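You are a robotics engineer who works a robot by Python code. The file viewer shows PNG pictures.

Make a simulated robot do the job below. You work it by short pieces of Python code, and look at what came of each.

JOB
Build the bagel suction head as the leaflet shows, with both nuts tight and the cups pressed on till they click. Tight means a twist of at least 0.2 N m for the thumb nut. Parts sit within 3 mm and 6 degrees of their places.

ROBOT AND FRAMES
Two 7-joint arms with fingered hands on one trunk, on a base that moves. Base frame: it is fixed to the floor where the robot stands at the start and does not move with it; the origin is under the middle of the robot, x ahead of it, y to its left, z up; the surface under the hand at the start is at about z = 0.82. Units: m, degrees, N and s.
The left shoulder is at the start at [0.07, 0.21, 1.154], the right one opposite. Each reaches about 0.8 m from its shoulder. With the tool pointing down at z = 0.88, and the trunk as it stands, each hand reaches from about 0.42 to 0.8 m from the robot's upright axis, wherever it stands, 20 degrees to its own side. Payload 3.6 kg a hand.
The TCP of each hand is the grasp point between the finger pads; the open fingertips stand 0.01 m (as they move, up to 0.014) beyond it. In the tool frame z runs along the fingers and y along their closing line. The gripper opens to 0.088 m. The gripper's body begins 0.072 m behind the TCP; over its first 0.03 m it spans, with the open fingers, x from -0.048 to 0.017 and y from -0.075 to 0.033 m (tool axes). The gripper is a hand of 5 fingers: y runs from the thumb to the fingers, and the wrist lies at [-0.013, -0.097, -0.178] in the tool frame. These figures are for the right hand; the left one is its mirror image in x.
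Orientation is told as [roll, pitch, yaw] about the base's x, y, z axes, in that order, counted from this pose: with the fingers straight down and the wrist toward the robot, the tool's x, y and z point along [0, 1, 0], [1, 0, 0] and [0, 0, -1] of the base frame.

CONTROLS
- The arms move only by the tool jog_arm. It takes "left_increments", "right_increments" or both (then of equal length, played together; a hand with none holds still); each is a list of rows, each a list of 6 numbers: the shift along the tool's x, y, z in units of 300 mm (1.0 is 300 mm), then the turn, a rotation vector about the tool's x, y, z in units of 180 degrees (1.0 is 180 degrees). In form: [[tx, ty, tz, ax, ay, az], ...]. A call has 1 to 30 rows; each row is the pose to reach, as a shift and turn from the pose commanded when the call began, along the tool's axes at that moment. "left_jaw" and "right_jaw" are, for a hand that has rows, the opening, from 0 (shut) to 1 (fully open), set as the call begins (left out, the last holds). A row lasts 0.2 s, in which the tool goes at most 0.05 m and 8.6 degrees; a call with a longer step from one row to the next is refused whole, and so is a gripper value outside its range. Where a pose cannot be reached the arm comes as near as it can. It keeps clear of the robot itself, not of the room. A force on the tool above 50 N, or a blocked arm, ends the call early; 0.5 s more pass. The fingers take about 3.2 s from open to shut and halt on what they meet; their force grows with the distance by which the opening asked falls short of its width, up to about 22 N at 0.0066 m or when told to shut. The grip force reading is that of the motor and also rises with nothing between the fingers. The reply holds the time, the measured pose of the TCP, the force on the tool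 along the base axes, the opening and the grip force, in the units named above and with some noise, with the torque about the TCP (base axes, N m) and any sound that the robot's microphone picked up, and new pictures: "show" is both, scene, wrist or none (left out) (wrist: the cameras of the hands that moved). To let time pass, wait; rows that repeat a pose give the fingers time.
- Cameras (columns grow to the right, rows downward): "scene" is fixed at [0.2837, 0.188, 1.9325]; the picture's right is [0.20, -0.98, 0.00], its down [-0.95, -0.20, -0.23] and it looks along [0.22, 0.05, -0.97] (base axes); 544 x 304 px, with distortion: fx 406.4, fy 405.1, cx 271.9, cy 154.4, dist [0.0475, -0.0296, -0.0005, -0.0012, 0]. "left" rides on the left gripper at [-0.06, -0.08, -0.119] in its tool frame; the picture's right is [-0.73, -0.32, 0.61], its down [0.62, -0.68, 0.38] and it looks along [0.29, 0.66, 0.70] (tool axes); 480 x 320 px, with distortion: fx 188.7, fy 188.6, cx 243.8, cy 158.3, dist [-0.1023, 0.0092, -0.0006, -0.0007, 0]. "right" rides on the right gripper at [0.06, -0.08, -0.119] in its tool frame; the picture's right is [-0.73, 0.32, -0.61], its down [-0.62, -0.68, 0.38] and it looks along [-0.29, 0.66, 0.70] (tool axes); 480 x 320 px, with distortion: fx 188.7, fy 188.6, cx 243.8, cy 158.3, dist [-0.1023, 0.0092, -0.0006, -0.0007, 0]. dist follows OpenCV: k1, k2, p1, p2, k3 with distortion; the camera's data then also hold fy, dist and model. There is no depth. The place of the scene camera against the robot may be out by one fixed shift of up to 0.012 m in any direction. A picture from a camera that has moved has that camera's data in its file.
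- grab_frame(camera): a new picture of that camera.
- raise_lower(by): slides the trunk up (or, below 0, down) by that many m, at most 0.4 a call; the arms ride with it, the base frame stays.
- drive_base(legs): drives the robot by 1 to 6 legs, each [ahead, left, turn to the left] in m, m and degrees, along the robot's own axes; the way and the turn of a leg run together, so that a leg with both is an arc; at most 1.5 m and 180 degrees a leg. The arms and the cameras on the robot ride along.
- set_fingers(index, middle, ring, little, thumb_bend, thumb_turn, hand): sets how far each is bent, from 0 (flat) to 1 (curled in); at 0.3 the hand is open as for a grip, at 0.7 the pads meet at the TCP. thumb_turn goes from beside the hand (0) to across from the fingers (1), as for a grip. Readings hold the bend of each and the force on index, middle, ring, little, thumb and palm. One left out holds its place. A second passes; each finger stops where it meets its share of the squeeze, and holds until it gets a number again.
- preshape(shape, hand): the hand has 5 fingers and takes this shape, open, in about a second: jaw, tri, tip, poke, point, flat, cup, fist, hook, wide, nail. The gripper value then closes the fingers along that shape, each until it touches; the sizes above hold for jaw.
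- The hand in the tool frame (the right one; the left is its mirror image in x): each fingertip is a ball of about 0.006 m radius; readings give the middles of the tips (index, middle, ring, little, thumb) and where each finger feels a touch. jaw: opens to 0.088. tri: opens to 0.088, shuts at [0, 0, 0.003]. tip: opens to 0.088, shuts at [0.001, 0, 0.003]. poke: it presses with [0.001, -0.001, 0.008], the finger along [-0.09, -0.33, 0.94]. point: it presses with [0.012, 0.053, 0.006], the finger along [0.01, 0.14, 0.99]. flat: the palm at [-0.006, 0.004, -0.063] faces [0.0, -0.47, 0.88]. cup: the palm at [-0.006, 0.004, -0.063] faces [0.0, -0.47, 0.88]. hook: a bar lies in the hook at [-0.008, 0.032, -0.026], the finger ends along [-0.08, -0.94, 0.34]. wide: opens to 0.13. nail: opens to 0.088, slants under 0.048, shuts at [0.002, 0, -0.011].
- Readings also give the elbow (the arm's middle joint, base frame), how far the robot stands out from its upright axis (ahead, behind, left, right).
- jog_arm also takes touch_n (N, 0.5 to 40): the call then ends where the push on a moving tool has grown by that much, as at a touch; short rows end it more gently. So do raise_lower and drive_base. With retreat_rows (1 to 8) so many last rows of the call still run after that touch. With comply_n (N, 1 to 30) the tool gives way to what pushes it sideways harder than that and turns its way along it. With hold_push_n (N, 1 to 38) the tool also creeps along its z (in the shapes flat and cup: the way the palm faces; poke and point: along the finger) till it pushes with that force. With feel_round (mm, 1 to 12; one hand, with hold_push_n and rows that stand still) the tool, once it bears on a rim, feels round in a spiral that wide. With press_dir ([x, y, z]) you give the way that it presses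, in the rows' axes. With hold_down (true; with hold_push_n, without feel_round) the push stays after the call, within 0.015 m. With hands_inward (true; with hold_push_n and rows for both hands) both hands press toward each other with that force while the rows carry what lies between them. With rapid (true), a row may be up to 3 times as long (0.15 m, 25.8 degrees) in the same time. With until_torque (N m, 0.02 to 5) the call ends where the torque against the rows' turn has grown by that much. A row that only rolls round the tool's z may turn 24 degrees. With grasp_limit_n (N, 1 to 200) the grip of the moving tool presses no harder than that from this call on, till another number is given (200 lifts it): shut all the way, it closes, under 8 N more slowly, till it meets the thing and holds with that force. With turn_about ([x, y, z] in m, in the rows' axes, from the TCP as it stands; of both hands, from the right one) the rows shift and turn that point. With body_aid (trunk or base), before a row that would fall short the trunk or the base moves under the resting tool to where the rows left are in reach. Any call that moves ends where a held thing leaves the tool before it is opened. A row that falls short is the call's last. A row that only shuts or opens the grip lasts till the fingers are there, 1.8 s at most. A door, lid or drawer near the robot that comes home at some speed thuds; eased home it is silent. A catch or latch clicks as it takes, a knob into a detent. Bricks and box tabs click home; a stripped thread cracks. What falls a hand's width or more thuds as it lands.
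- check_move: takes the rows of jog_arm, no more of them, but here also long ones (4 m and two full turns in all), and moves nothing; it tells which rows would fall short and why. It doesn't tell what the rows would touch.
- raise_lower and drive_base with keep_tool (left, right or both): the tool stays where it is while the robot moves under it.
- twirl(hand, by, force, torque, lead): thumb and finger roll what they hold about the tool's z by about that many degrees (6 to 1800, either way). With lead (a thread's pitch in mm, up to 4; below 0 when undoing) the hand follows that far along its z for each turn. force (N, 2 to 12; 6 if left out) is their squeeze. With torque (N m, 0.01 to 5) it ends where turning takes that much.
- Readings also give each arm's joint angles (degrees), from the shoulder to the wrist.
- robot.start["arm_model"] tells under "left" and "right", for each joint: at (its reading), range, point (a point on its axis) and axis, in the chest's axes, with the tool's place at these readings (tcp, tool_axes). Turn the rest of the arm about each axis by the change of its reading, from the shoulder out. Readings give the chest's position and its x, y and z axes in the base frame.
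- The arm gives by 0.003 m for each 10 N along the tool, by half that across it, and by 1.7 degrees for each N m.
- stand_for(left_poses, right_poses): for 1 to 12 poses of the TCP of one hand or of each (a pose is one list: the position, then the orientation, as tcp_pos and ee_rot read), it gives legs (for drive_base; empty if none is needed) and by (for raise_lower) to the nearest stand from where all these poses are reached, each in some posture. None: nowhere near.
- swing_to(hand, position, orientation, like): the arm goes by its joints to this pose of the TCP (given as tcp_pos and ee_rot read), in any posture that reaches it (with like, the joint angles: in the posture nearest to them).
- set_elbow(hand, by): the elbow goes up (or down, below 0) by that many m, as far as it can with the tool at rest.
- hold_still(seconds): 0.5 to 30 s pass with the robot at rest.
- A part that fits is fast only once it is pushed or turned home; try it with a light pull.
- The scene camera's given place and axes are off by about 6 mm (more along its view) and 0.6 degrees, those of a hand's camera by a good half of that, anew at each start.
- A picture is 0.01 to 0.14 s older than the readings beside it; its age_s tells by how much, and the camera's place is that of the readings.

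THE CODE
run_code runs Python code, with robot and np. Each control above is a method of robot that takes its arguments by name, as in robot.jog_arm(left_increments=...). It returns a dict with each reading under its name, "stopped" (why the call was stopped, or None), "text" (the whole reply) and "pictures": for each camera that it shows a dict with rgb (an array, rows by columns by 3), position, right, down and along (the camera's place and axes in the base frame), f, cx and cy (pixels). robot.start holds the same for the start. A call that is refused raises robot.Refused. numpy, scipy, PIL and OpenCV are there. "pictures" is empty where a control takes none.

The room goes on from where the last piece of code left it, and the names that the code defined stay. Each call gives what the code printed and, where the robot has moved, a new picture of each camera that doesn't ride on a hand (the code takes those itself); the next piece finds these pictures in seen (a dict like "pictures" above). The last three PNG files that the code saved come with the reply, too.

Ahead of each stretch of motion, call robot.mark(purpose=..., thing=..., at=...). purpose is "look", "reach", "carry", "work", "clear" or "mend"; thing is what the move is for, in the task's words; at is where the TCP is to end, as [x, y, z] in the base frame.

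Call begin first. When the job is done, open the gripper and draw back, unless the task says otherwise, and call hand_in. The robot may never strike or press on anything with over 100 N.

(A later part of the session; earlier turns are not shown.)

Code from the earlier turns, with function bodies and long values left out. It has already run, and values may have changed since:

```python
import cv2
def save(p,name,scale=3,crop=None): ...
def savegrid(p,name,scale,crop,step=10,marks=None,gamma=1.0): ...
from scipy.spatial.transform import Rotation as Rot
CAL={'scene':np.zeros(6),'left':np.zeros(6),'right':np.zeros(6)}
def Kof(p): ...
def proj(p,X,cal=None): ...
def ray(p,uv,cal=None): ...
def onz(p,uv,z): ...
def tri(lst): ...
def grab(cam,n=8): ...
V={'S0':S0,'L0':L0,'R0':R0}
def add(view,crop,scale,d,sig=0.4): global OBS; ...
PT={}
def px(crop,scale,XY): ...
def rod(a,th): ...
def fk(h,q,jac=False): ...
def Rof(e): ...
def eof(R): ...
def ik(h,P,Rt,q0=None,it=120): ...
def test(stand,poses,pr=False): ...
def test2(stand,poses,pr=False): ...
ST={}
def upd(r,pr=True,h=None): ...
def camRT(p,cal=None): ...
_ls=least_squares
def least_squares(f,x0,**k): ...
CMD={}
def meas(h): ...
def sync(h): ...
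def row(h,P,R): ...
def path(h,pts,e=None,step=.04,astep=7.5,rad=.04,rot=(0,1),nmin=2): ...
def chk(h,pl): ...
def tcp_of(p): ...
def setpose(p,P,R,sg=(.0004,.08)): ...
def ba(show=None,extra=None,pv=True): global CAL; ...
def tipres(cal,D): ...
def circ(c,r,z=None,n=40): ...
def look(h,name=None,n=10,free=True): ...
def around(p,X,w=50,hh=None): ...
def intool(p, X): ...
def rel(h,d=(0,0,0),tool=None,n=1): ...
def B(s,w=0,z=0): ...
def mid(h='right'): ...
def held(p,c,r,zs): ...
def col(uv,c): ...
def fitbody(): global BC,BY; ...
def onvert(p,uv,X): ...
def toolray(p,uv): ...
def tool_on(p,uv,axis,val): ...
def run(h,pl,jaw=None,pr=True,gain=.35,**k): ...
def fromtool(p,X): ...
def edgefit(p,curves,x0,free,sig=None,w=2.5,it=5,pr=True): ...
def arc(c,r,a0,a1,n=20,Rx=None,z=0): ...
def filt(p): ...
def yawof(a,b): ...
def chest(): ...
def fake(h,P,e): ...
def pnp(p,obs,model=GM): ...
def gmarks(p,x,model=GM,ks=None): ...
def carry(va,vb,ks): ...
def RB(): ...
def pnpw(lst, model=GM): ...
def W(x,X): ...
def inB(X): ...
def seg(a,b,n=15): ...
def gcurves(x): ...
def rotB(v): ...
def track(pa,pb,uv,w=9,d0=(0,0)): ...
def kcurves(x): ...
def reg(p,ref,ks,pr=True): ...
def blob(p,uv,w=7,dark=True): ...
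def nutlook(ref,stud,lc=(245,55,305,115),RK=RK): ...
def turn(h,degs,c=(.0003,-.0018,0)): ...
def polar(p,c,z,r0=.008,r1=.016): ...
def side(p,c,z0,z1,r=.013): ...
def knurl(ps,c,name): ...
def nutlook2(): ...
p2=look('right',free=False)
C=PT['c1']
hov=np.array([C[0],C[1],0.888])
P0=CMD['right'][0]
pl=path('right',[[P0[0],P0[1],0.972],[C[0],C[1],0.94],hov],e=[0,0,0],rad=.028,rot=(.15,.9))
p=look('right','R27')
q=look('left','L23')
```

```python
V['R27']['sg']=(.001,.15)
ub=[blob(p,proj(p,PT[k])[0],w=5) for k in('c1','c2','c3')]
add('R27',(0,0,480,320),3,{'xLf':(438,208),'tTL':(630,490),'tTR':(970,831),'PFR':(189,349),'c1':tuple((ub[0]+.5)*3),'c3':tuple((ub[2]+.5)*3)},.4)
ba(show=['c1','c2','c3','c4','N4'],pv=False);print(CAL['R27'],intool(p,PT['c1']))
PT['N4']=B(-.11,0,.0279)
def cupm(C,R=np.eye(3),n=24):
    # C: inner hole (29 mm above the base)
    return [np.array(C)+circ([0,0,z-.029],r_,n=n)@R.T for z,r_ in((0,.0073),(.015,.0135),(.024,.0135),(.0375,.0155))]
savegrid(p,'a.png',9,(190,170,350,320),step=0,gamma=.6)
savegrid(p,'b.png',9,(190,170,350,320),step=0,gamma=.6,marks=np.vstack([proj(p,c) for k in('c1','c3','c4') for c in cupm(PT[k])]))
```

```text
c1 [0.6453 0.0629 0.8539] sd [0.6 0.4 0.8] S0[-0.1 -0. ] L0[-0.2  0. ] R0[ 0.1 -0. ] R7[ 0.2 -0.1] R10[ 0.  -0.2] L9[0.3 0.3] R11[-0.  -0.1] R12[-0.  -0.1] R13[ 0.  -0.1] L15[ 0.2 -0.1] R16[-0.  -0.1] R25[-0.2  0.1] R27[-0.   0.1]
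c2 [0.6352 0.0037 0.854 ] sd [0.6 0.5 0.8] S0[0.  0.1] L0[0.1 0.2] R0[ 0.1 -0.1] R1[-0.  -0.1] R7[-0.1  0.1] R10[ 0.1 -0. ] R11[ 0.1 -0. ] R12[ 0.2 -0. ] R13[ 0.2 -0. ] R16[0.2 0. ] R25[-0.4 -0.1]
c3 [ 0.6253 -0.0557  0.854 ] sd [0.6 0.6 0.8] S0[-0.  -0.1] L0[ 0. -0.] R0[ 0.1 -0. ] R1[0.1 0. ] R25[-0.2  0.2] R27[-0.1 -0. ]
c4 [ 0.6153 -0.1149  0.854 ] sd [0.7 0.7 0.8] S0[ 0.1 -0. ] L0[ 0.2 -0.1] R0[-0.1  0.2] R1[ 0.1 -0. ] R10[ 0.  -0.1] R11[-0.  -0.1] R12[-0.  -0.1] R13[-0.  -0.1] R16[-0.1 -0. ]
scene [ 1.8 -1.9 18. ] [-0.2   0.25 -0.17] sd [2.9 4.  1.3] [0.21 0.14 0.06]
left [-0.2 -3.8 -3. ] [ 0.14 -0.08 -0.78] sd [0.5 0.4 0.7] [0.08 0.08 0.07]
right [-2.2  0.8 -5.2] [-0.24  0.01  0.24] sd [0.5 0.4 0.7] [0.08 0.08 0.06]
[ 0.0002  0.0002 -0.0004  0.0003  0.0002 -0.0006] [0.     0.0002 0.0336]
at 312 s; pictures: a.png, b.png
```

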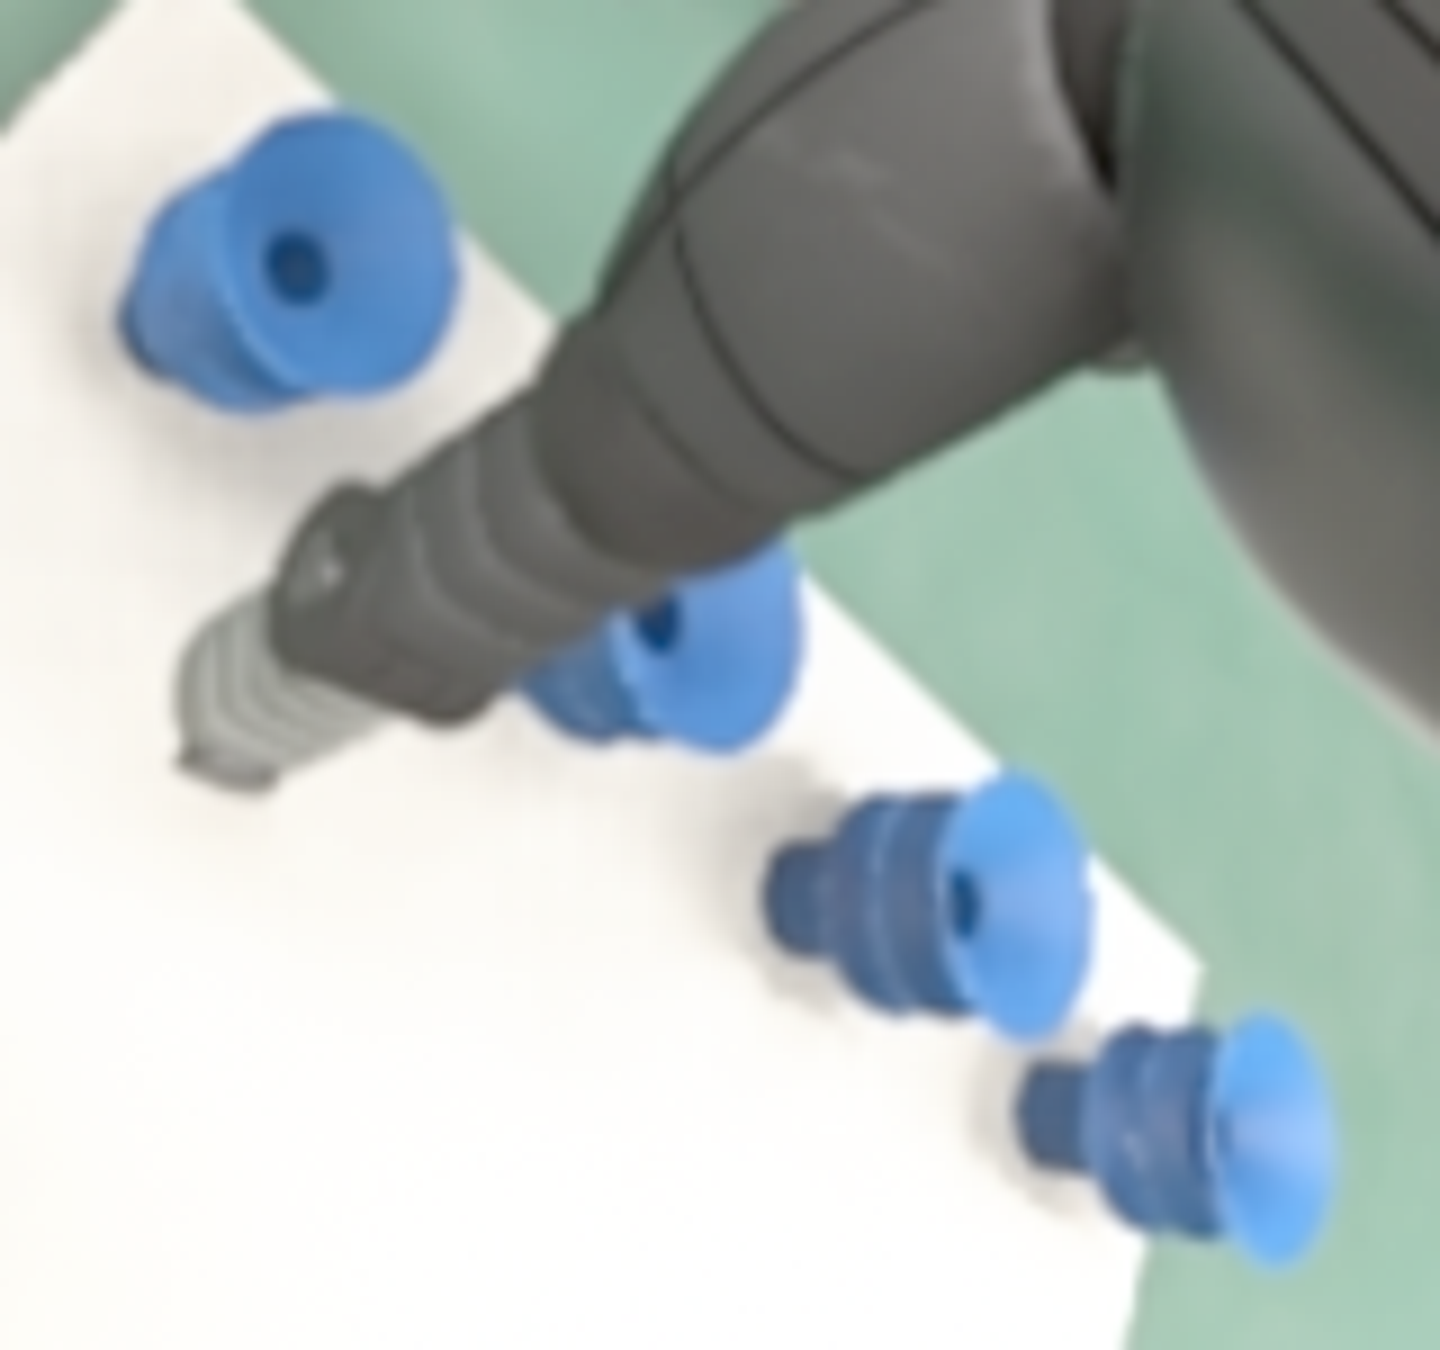

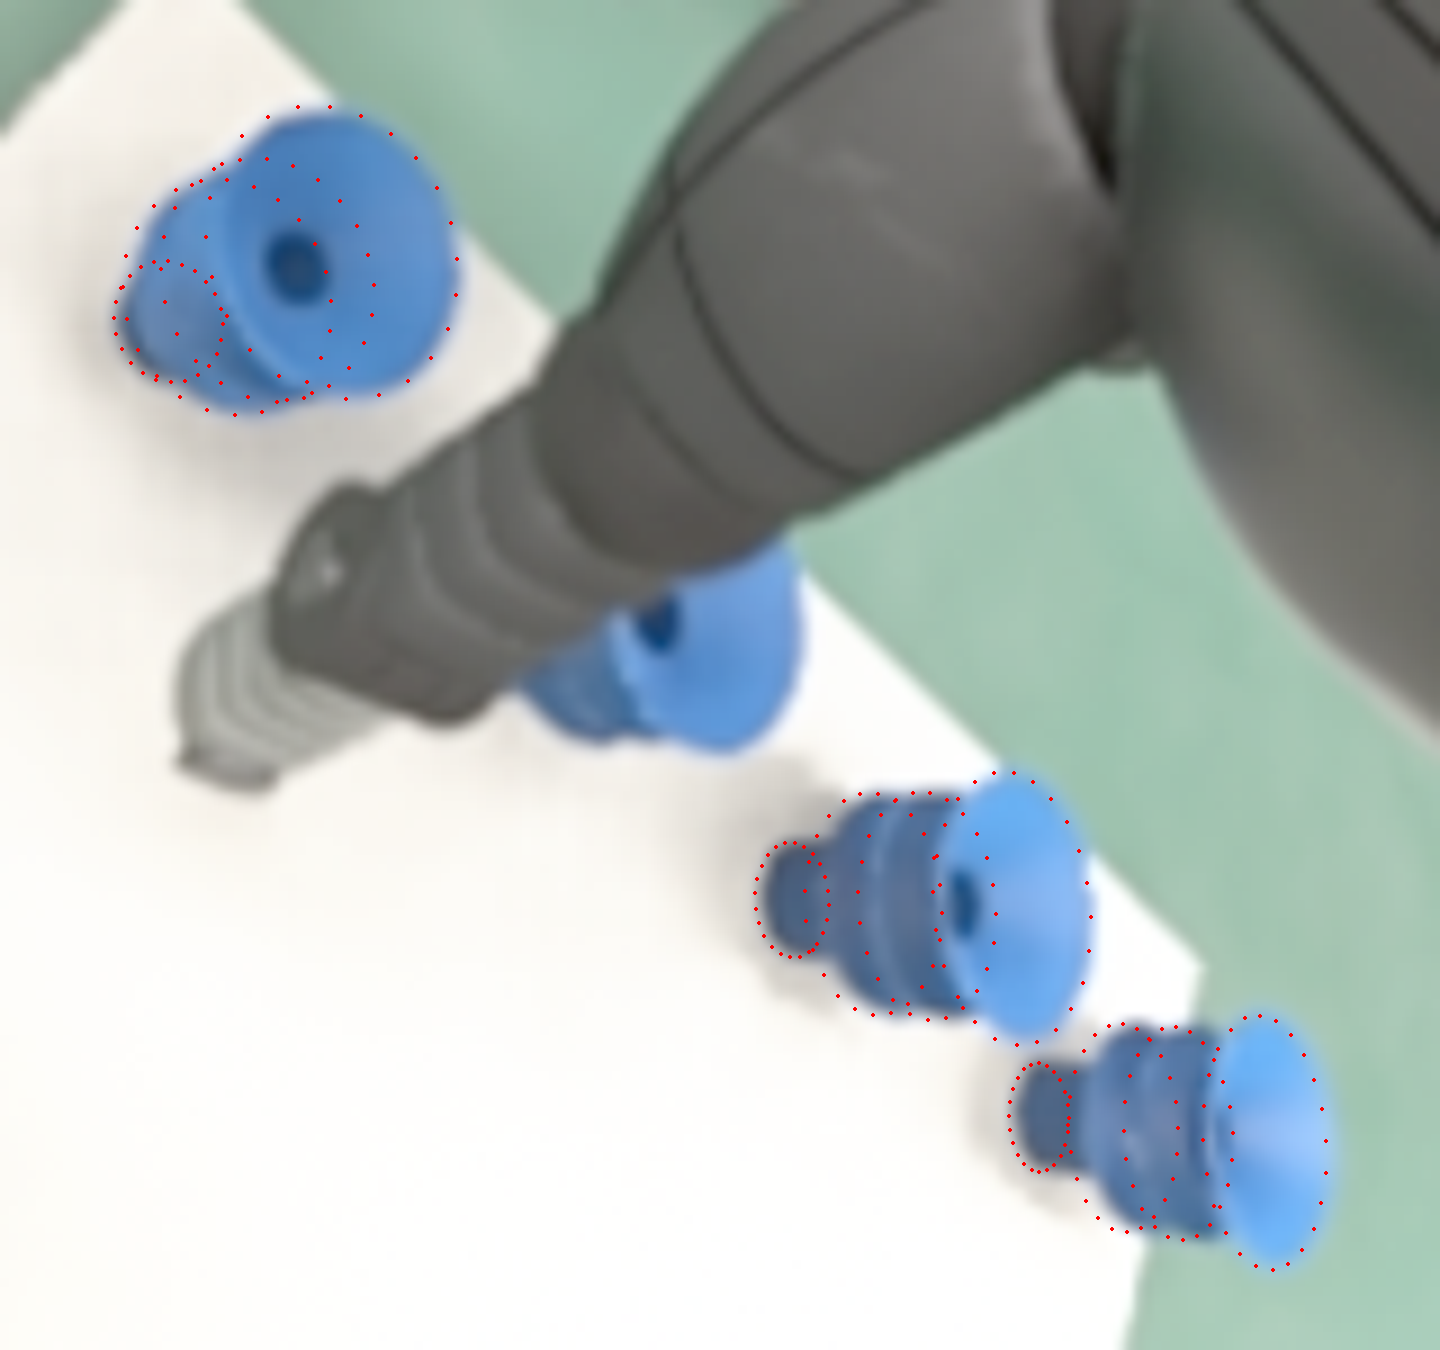

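```python
P0,R0=CMD['right']
pl=path('right',[P0+R0@np.array([.0003,.0004,.0384])],nmin=5)
r=run('right',pl+[pl[-1]]*2,jaw=.042/.088)
print(ST['right_fingertips'])
p=look('right');q=look('left');ub=blob(p,proj(p,PT['c1'])[0],w=7);print(ub,intool(p,PT['c1']),tool_on(p,[ub],2,intool(p,PT['c1'])[2]))
savegrid(p,'a.png',10,(195,135,295,235),step=0,gamma=.7,marks=proj(p,p['tips']))
savegrid(q,'b.png',14,(215,5,285,75),step=0,gamma=.8)
```

```text
t 313.1 stopped: None | right joints allow a turn about the tool's z of: [110.0, -20.0]
  right [0.6446, 0.0639, 0.8493] [0.1, 0.0, -0.2] F [-0.3, -0.2, -0.1] T [0.01, 0.0, 0.01] w 0.0412 gf 0.0 ff [0.1, 0.0, 0.1, 0.0, 0.1, 0.0] q [98.1, 47.7, -124.3, 102.6, -131.2, 40.1, -109.1]
   err mm [-1.1  0.7 -0.3] deg [ 0.1 -0.  -0.2]
   meanF [-0.03, -0.13, 0.15]
[[0.0086, 0.0266, 0.0036], [-0.0078, 0.0267, 0.0028], [-0.0213, -0.0052, -0.0467], [-0.03, -0.0069, -0.0523], [0.0004, -0.0273, 0.002]]
[247.8073 188.7139] [-0.0006  0.0004 -0.0046] [-0.001   0.0009 -0.0046]
at 313 s; pictures: scene, a.png, b.png
```

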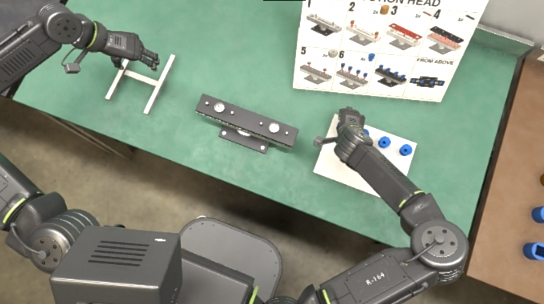

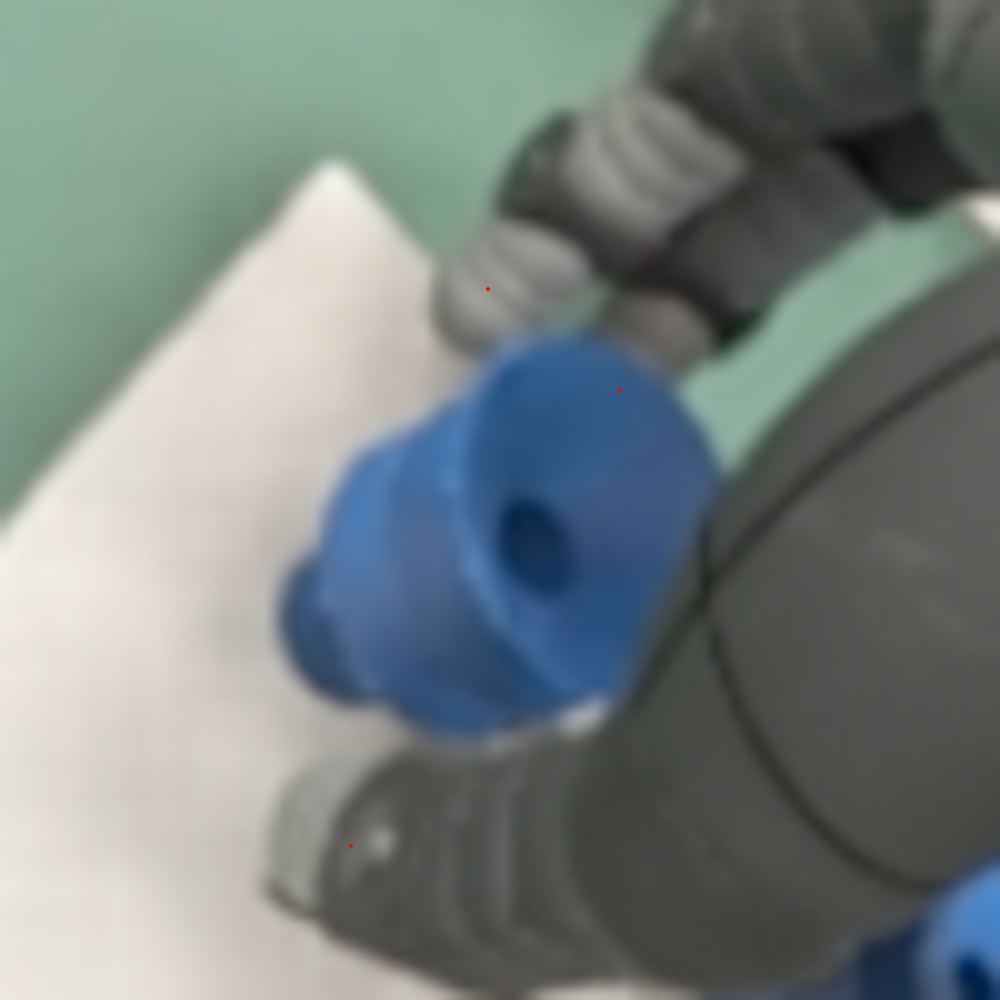

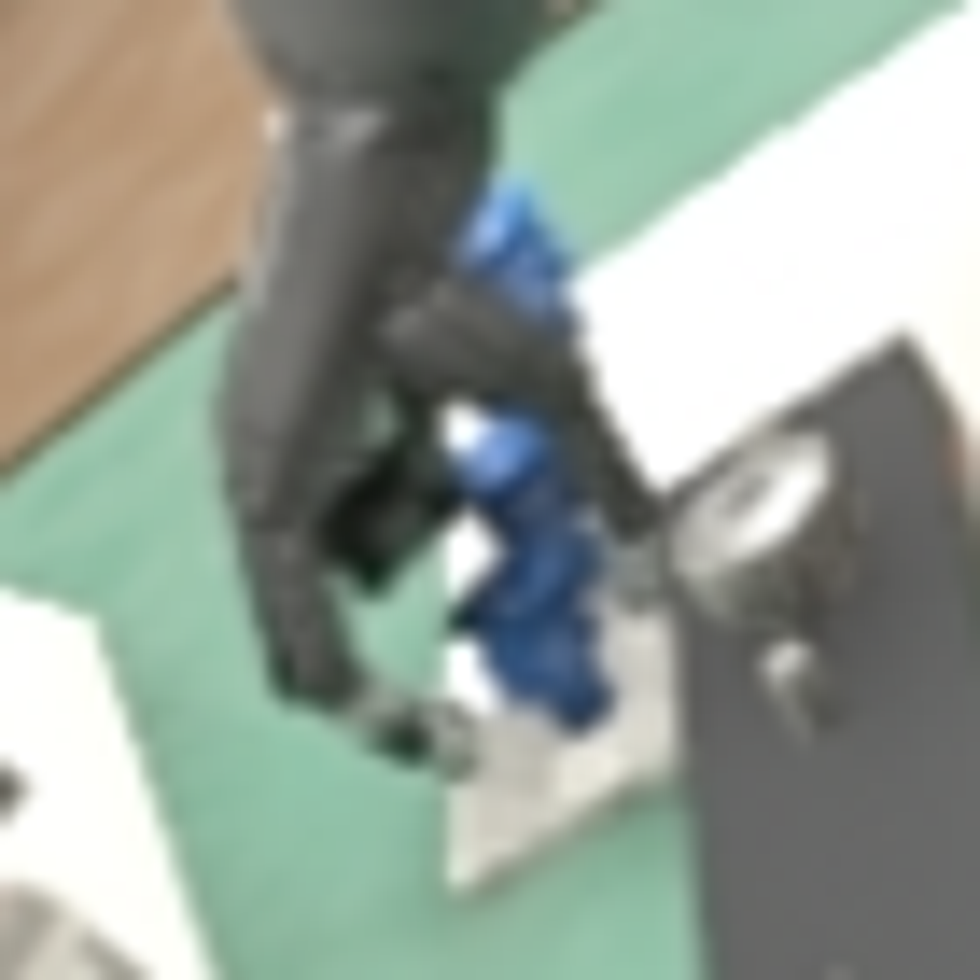

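```python
pl=rel('right',tool=(-.0006,.0007,0),n=1)
r=run('right',pl*5,jaw=.010/.088,grasp_limit_n=12)
print(ST['right_fingertips'])
p=look('right',free=False);q=look('left');ub=blob(p,ub,w=7);print(ub,intool(p,PT['c1']),tool_on(p,[ub],2,-.0046))
savegrid(p,'a.png',10,(195,135,295,235),step=0,gamma=.7,marks=np.vstack([proj(p,p['tips'])]+[proj(p,c) for c in cupm(PT['c1'])[::3]]))
savegrid(q,'b.png',14,(215,5,285,75),step=0,gamma=.8)
```

```text
t 315.1 stopped: None | right joints allow a turn about the tool's z of: [110.0, -20.0]
  right [0.6461, 0.0636, 0.8491] [0.1, 0.0, -0.2] F [-0.2, 0.0, 0.1] T [0.04, -0.01, 0.03] w 0.0198 gf 12.8 ff [6.0, 6.0, 0.0, 0.0, 11.4, 0.0] q [98.1, 47.6, -124.3, 102.3, -130.9, 39.9, -109.5]
   err mm [ 0.1  0.8 -0.4] deg [ 0.1 -0.  -0.2]
   touch [[0.0049, 0.0115, 0.003], [-0.0059, 0.0122, 0.0028], None, None, [0.0, -0.0136, 0.0015]]
   meanF [-0.4, 0.0, 0.23]
[[0.0069, 0.015, 0.0031], [-0.0064, 0.0153, 0.0024], [-0.0213, -0.0058, -0.0534], [-0.03, -0.0061, -0.0579], [0.0008, -0.0184, 0.0018]]
[248.1735 187.9476] [-0.0005 -0.001  -0.0049] [-0.0011  0.0018 -0.0046]
at 315 s; pictures: scene, a.png, b.png
```

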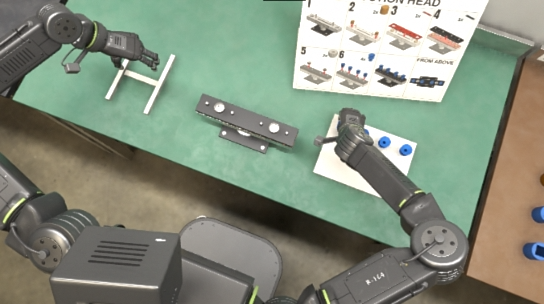

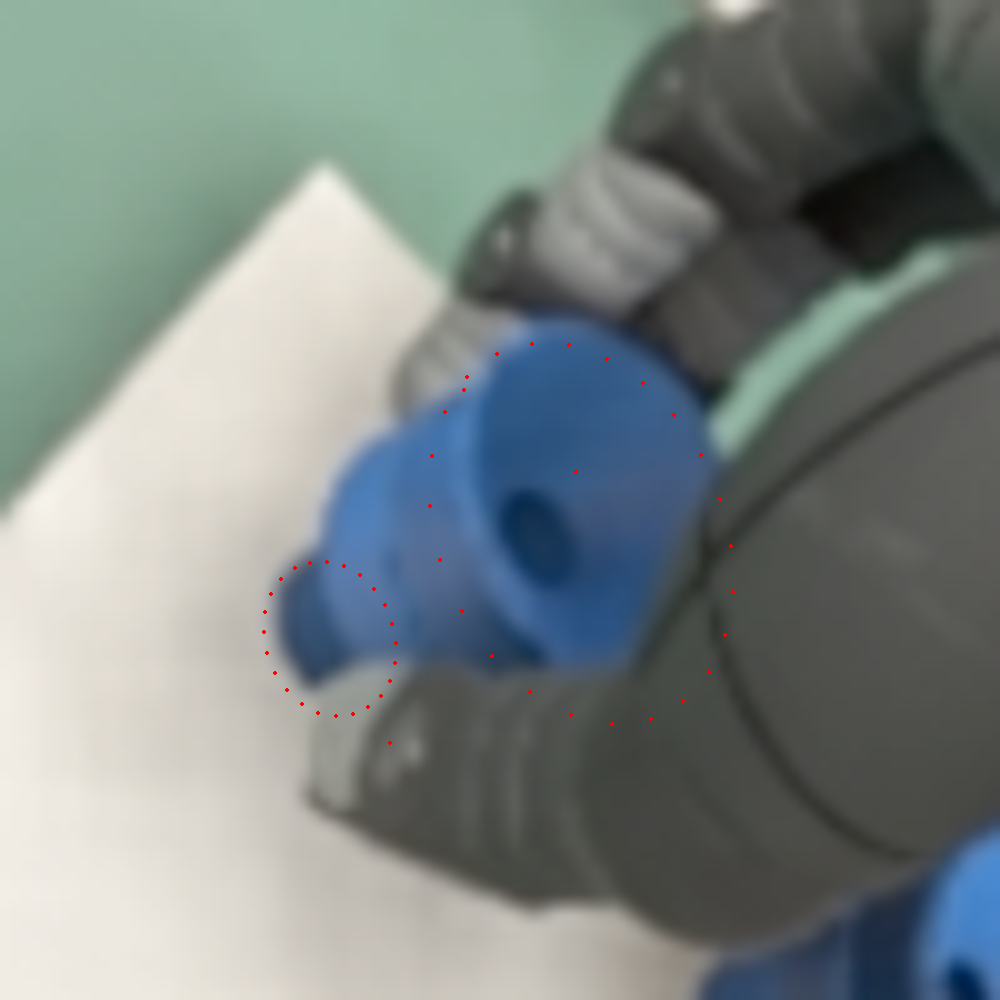

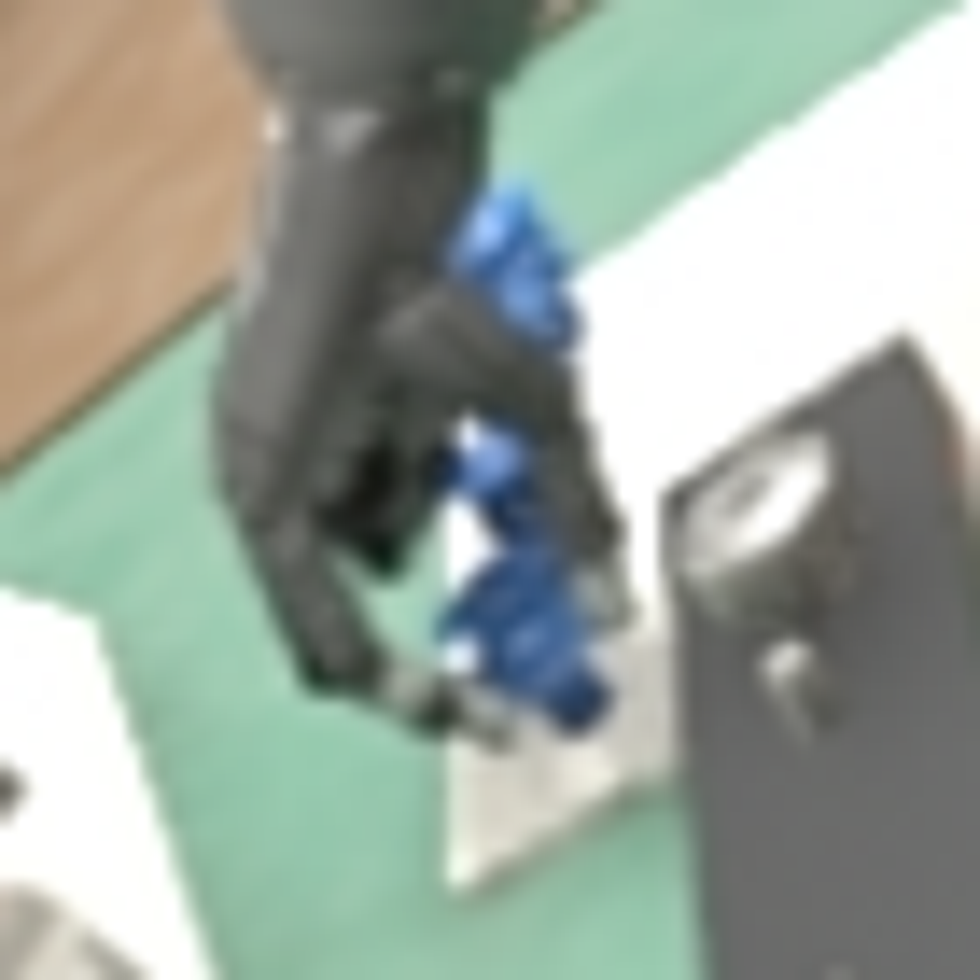

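```python
pG=p
N=PT['N1'];hov=N+[0,0,.030]-Rof([0,0,0])@np.array([-.0005,-.0003,0])
P0=CMD['right'][0]
pl=path('right',[[P0[0],P0[1],0.968],[hov[0],hov[1],0.982],hov],rad=.045)
chk('right',pl);print(np.array([x[0] for x in pl]).round(3))
robot.mark(purpose='carry',thing='first suction cup',at=[round(float(hov[0]),4),round(float(hov[1]),4),0.934])
r=run('right',pl+[pl[-1]]*2,jaw=0,grasp_limit_n=200)
p=look('right','R28');q=look('left','L24');reg(q,'L21',['boltL','boltR','PFL','PNR'])
print(intool(p,N))
ks=['PFL','PNL','N1','N2','N3','N4','boltL','boltR','PNR','rl1','rl2']
savegrid(p,'a.png',3,(0,0,480,320),step=0,marks=proj(p,np.array([PT[k] for k in ks])),gamma=.8)
ax=[N+[0,0,z] for z in(-.012,0,.0055,.02,.0345,.0435)]
savegrid(q,'b.png',10,(210,25,320,135),step=0,marks=proj(q,ax),gamma=.8)
savegrid(p,'c.png',10,(195,135,295,235),step=0,gamma=.7,marks=proj(p,ax))
```

```text
16 rows: every row is in reach
right fingertips at the last pose, as now bent (base frame): [[0.63, 0.429, 0.949], [0.631, 0.415, 0.949], [0.609, 0.401, 1.005], [0.609, 0.392, 1.01], [0.597, 0.422, 0.95]]
[[0.646 0.063 0.865]
 [0.646 0.063 0.886]
 [0.646 0.063 0.913]
 [0.646 0.066 0.943]
 [0.644 0.089 0.966]
 [0.641 0.125 0.97 ]
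 [0.637 0.163 0.972]
 [0.634 0.202 0.973]
 [0.63  0.241 0.975]
 [0.627 0.28  0.976]
 [0.624 0.316 0.978]
 [0.62  0.35  0.979]
 [0.618 0.381 0.98 ]
 [0.615 0.407 0.979]
 [0.614 0.423 0.967]
 [0.614 0.423 0.952]]
t 319.6 stopped: None | right joints allow a turn about the tool's z of: [40.0, -60.0]
  right [0.6149, 0.4229, 0.9516] [0.1, 0.0, -0.2] F [-0.4, 0.6, -0.2] T [-0.01, 0.0, -0.04] w 0.0166 gf 22.4 ff [11.8, 11.2, 0.0, 0.1, 21.3, 0.0] q [101.2, -2.5, -104.9, 94.3, -118.3, 73.9, -84.5]
   err mm [0.9 0.3 0. ] deg [ 0.1 -0.  -0.2]
   touch [[0.0043, 0.0133, 0.0045], [-0.0073, 0.012, 0.0033], None, None, [-0.0003, -0.0131, 0.0022]]
   meanF [-0.07, 0.02, -0.07]
reg 2 [ 0.0003  0.0006 -0.0005 -0.0006  0.0007  0.0012] rms 0.11599999999999999
[-0.0006 -0.0011  0.0301]
at 320 s; pictures: scene, a.png, b.png, c.png
```

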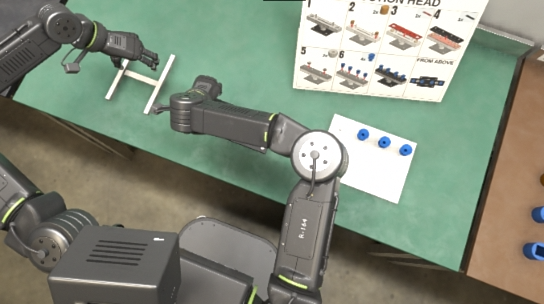

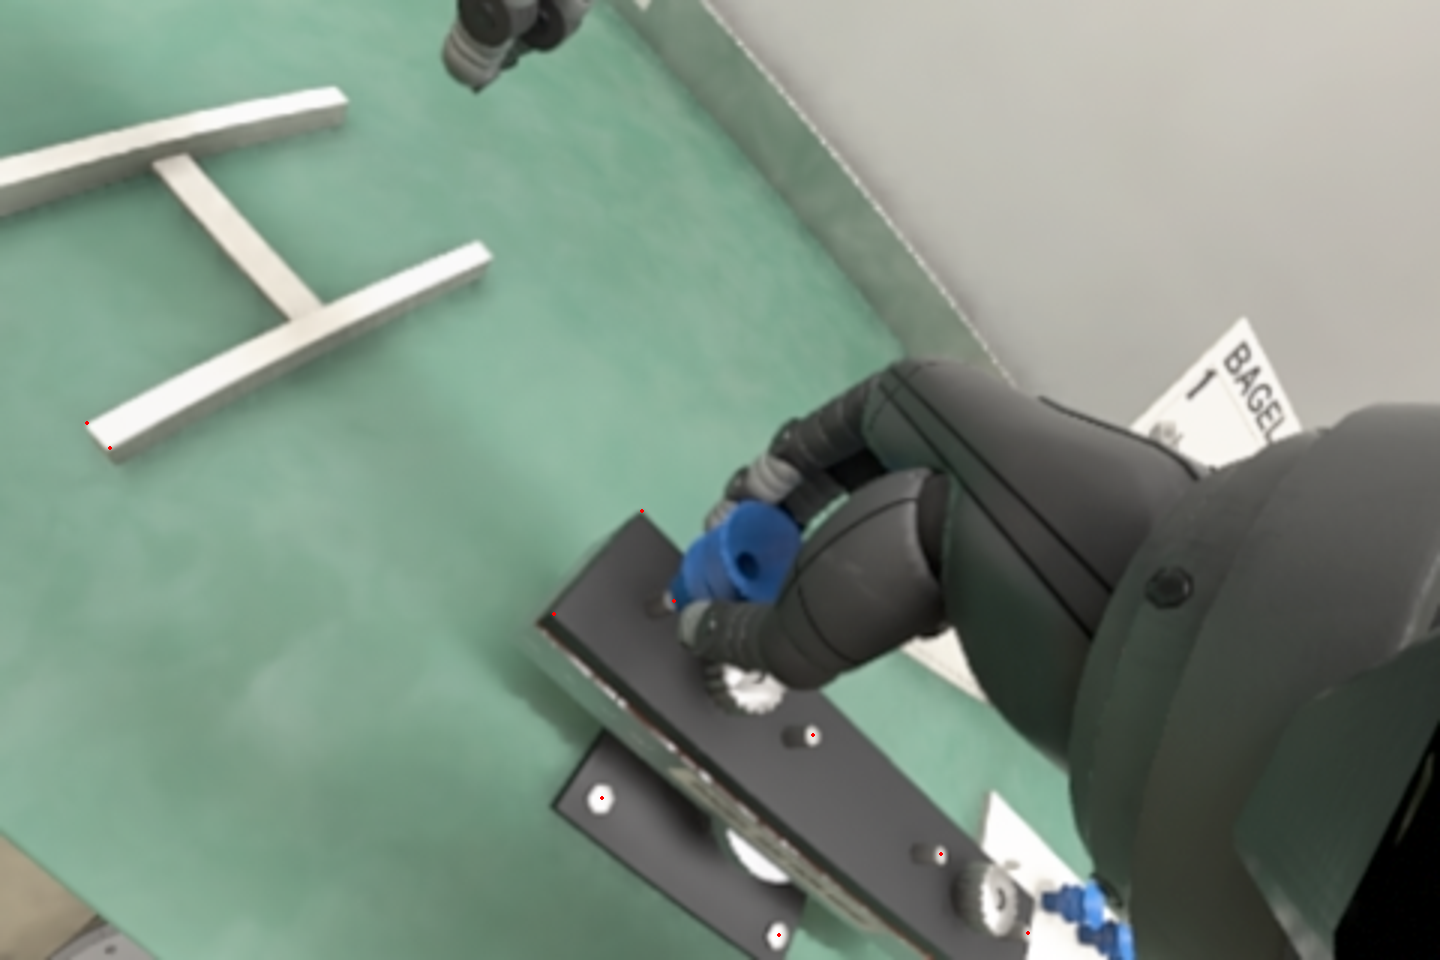

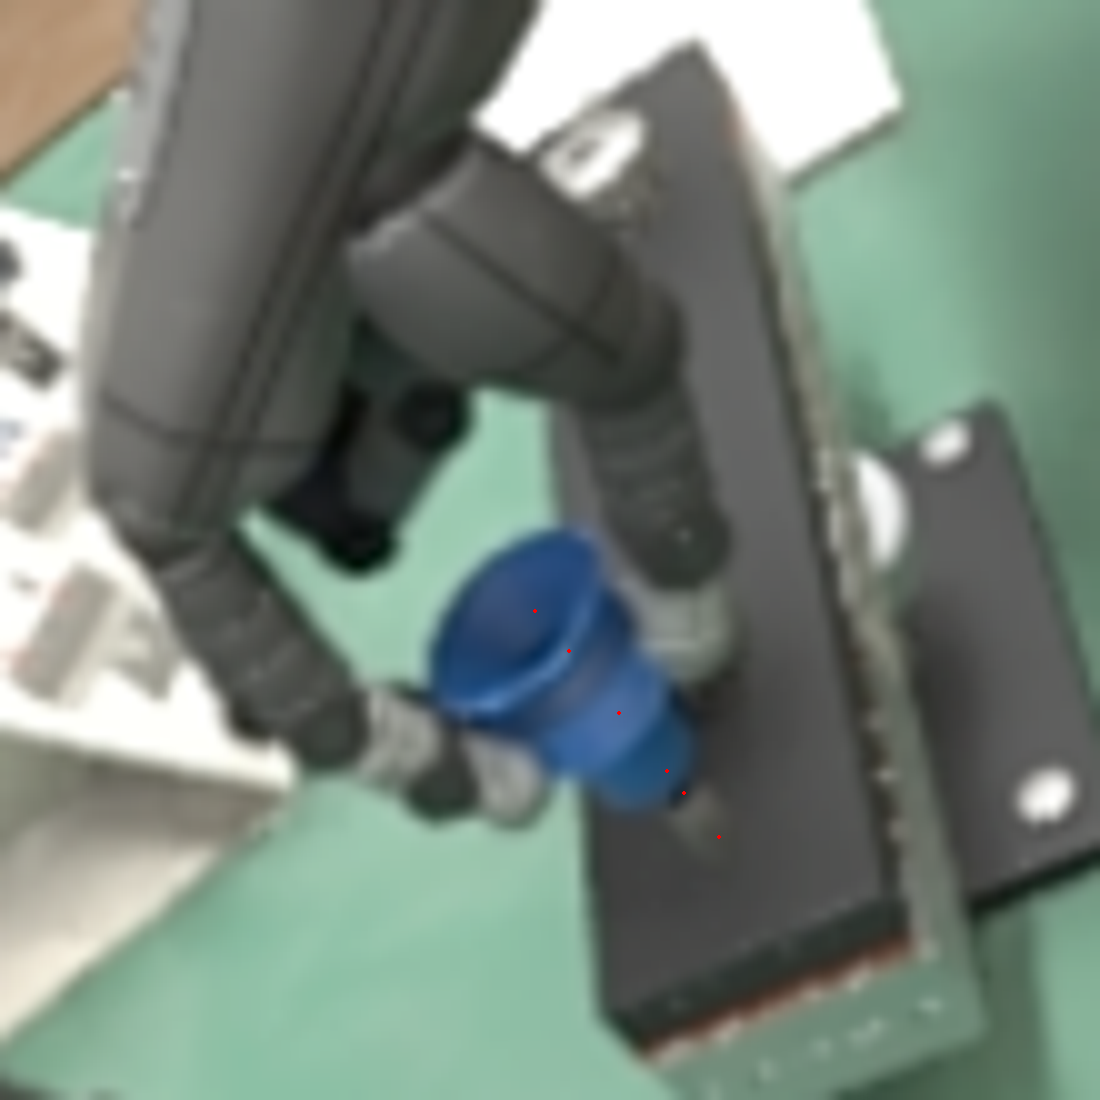

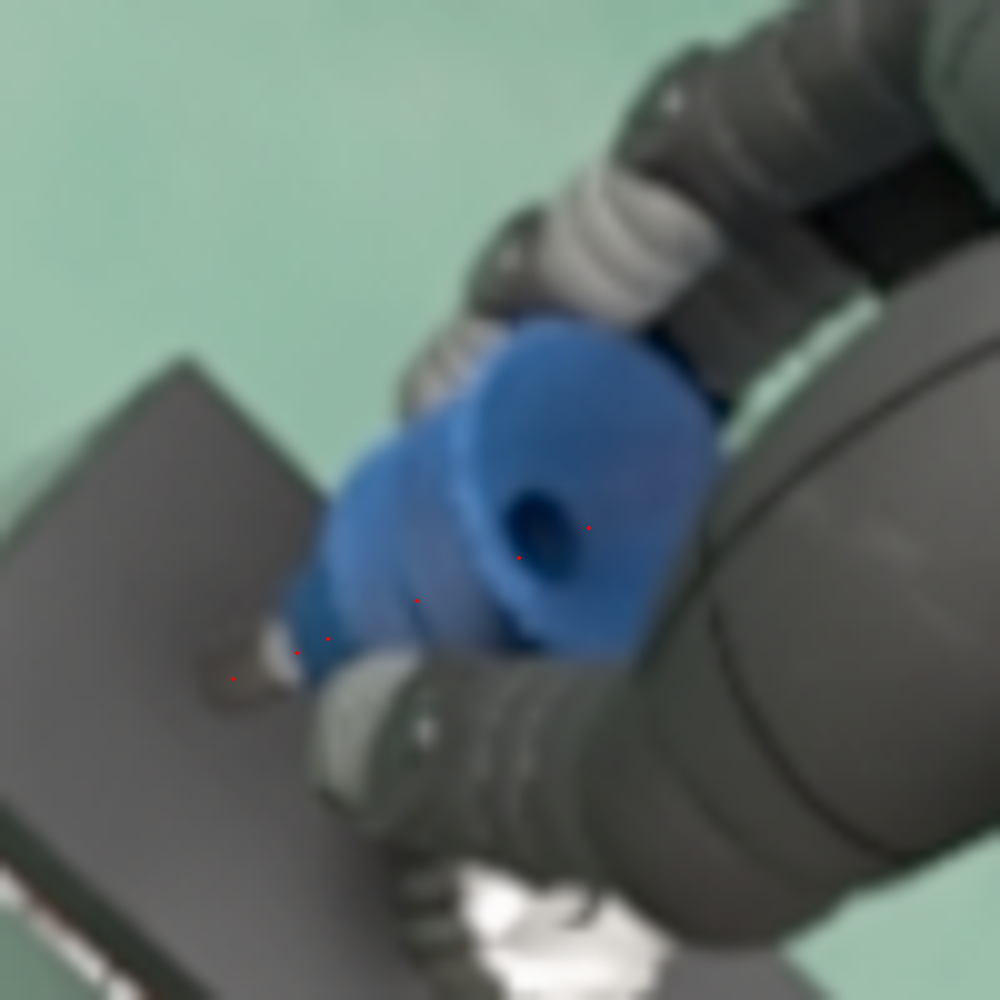

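```python
from scipy.ndimage import maximum_filter,gaussian_filter,label
def bluepts(p,c,rad):
    I=p['rgbf'];b=I[...,2]-np.maximum(I[...,0],I[...,1]);b=np.maximum(b,0)
    m=maximum_filter(b,5);s=b-.5*np.maximum(m,14)
    x0,y0=(np.round(c)-rad).astype(int);x0=max(x0,0);y0=max(y0,0);S=s[y0:y0+2*rad,x0:x0+2*rad].astype(np.float32)
    Z=cv2.resize(S,None,fx=6,fy=6,interpolation=cv2.INTER_CUBIC)>0
    cs,_=cv2.findContours(Z.astype(np.uint8),cv2.RETR_EXTERNAL,cv2.CHAIN_APPROX_NONE)
    cc=(np.array(c)-[x0,y0]+.5)*6
    c_=max(cs,key=lambda k:cv2.pointPolygonTest(k,tuple(map(float,cc)),True))[:,0][::6]
    return (c_+.5)/6-.5+[x0,y0]
PROF=np.array([[0,.0072],[.011,.0072],[.017,.0131],[.0215,.0115],[.026,.0131],[.030,.0115],[.037,.0152],[.038,.0152]])
def sdist(p,U,x,prof=None):
    prof=PROF if prof is None else prof
    R=Rot.from_rotvec([x[3],x[4],0]).as_matrix();t,d=ray(p,U);t=(t-x[:3])@R;d=d@R
    zs=np.concatenate([np.linspace(a,b,4) for a,b in zip(prof[:-1,0],prof[1:,0])]);rs=np.concatenate([np.linspace(a,b,4) for a,b in zip(prof[:-1,1],prof[1:,1])])
    s=(zs[None]-t[2])/d[:,2:3];Q=t[None,None,:2]+d[:,None,:2]*s[...,None];rr=np.linalg.norm(Q,axis=2)
    dn=d/np.linalg.norm(d,axis=1)[:,None];g=(Q*dn[:,None,:2]).sum(2)/rr/dn[:,2:3]
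    return ((rr-rs)/np.sqrt(1+g*g)).min(1)/np.linalg.norm(t)*188.7
# calibrate the profile on upright cups
cal=[(V['R27'],'c1'),(V['R25'],'c1'),(V['R25'],'c2'),(V['R26'],'c1'),(V['R27'],'c3')]
Us=[bluepts(v,proj(v,PT[k])[0],26) for v,k in cal]
def mk(y):return np.array([[y[0],y[1]],[.011,y[1]],[y[2],y[3]],[(y[2]+y[4])/2,.011],[y[4],y[5]],[.031,.011],[y[6]-.001,y[7]],[y[6],y[7]]])
y0=np.array([0,.0072,.017,.0131,.026,.0131,.038,.0152])
f=lambda y:np.concatenate([sdist(v,U,np.r_[PT[k]-[0,0,.0292],0,0],mk(y)) for (v,k),U in zip(cal,Us)]+[(y-y0)/.003])
s=_ls(f,y0,loss='cauchy',f_scale=.3,x_scale=1e-3);print(s.x,np.median(abs(s.fun)));PROF=mk(s.x)
V['R28']['sg']=(.001,.15);V['L24']['sg']=(.001,.15);V['L24']['name']='L24';V['L23']['sg']=(.001,.15)
def addb(view,ks,w=6):
    v=V[view]
    for k in ks:
        u0=proj(v,PT[k])[0];u_=blob(v,u0,w=w,dark=False);print(view,k,(u_-u0).round(2));add(view,(0,0),1,{k:tuple(u_+.5)},.25)
addb('R28',['boltL','boltR'],8);addb('R28',['N2','N3'],5);addb('L24',['boltL','boltR'],5);addb('L23',['boltL','boltR'],5);addb('L23',['N1','N2','N3'],3)
add('R28',(195,135),10,{'PFL':(186,349)},.3);add('R28',(0,0),3,{'rl1':(86,425),'rl2':(109,449),'PNL':(552,614),'tTL':(993,790)},.5)
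add('L24',(210,25),10,{'PNR':(697,38),'tBL':(903,108)},.4)
add('L23',(215,0),9,{'PNR':(583,257),'tBL':(767,320),'PFR':(424,364),'tTL':(290,617)},.4)
add('R26',(140,150,310,290),10,{'N4':(1057,807)},.3)
ba(show=['N1','N2','N3','PFL','PNR','tBL','boltL','boltR'],pv=False);PT['N4']=B(-.11,0,.0279)
print(CAL['R28'],CAL['L24'],CAL['L23'])
```

```text
[0.0014 0.0067 0.0173 0.0132 0.0249 0.0131 0.0379 0.015 ] 0.2210403020926872
R28 boltL [-0.4   0.38]
Traceback (most recent call last):
  File "code97", line 31, in <module>
    addb('R28',['boltL','boltR'],8);addb('R28',['N2','N3'],5);addb('L24',['boltL','boltR'],5);addb('L23',['boltL','boltR'],5);addb('L23',['N1','N2','N3'],3)
    ~~~~^^^^^^^^^^^^^^^^^^^^^^^^^^^
  File "code97", line 30, in addb
    u0=proj(v,PT[k])[0];u_=blob(v,u0,w=w,dark=False);print(view,k,(u_-u0).round(2));add(view,(0,0),1,{k:tuple(u_+.5)},.25)
                           ~~~~^^^^^^^^^^^^^^^^^^^^^
  File "code61", line 5, in blob
    x0,y0=np.round(uv).astype(int);Y,X=np.mgrid[y0-w:y0+w+1,x0-w:x0+w+1];a=g[Y,X]*(1 if dark else -1)
                                                                           ~^^^^^
IndexError: index 320 is out of bounds for axis 0 with size 320
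at 320 s; pictures: none, as the robot has not moved
```

```python
def cupcurves(x,n=28):
    R=Rot.from_rotvec([x[3],x[4],0]).as_matrix()
    return [x[:3]+circ([0,0,z],r_,n=n)@R.T for z,r_ in (PROF[0],PROF[-1],(.0292,.0036))]
def cupfit(ps,x0,hole=True,pr=True):
    Us=[]
    for v in ps:
        c=proj(v,x0[:3]+[0,0,.022])[0];rad=int(.032/np.linalg.norm(v['position']-x0[:3])*188.7)+4
        Us.append(bluepts(v,c,rad))
    uh=blob(ps[0],proj(ps[0],x0[:3]+[0,0,.0292])[0],w=7)
    x=np.array(x0,float)
    for th in(3,1.5,.9,.7):
        K=[U[abs(sdist(v,U,x))<th] for v,U in zip(ps,Us)]
        def f(y):
            R=Rot.from_rotvec([y[3],y[4],0]).as_matrix()
            return np.concatenate([sdist(v,U,y) for v,U in zip(ps,K)]+([proj(ps[0],y[:3]+R[:,2]*.0292)[0]-uh]*8 if hole else [])+[(y-x0)/[.02,.02,.01,1,1]])
        s=_ls(f,x,loss='cauchy',f_scale=.4,x_scale=[1e-3]*3+[.03]*2);x=s.x
    if pr:print('cup base',x[:3],'tilt deg',np.degrees(x[3:]).round(1),'n',[len(k) for k in K],[len(k) for k in Us],'med',np.median(abs(s.fun)).round(2),'hole px',uh.round(2))
    return x,K
def cupshow(ps,x,K,N,names=('a.png','b.png')):
    for v,U,nm in zip(ps,K,names):
        c=proj(v,x[:3]+[0,0,.015])[0].astype(int);w=int(.04/np.linalg.norm(v['position']-x[:3])*188.7)+4
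        mk_=[(*m,(255,0,0)) for c_ in cupcurves(x) for m in proj(v,c_)]+[(*m,(255,255,0)) for m in U[::2]]+[(*m,(0,255,0)) for m in proj(v,np.vstack([circ(N,.0036,n=10),circ(N-[0,0,.0123],.0036,n=10)]))]
        savegrid(v,nm,int(450/w),(c[0]-w,c[1]-w,c[0]+w,c[1]+w),step=0,marks=mk_,gamma=.7)
N=PT['N1']
x0=np.r_[fromtool(p,[0,0,.0245]),0,0]
x,K=cupfit([p,q],x0);print('base-N mm',(x[:3]-N)*1000,'in tool',intool(p,x[:3]))
x1,_=cupfit([p],x0);print('right only',(x1[:3]-N)*1000)
cupshow([p,q],x,K,N)
```

```text
cup base [0.6139 0.4222 0.9287] tilt deg [-0.1  4.1] n [56, 64] [122, 75] med 0.17 hole px [248.66 187.68]
base-N mm [0.1965 0.0392 7.1233] in tool [-0.0005 -0.0009  0.023 ]
cup base [0.6125 0.4232 0.9315] tilt deg [-0.7  2.5] n [61] [122] med 0.12 hole px [248.66 187.68]
right only [-1.2076  1.0589  9.9726]
at 320 s; pictures: a.png, b.png
```

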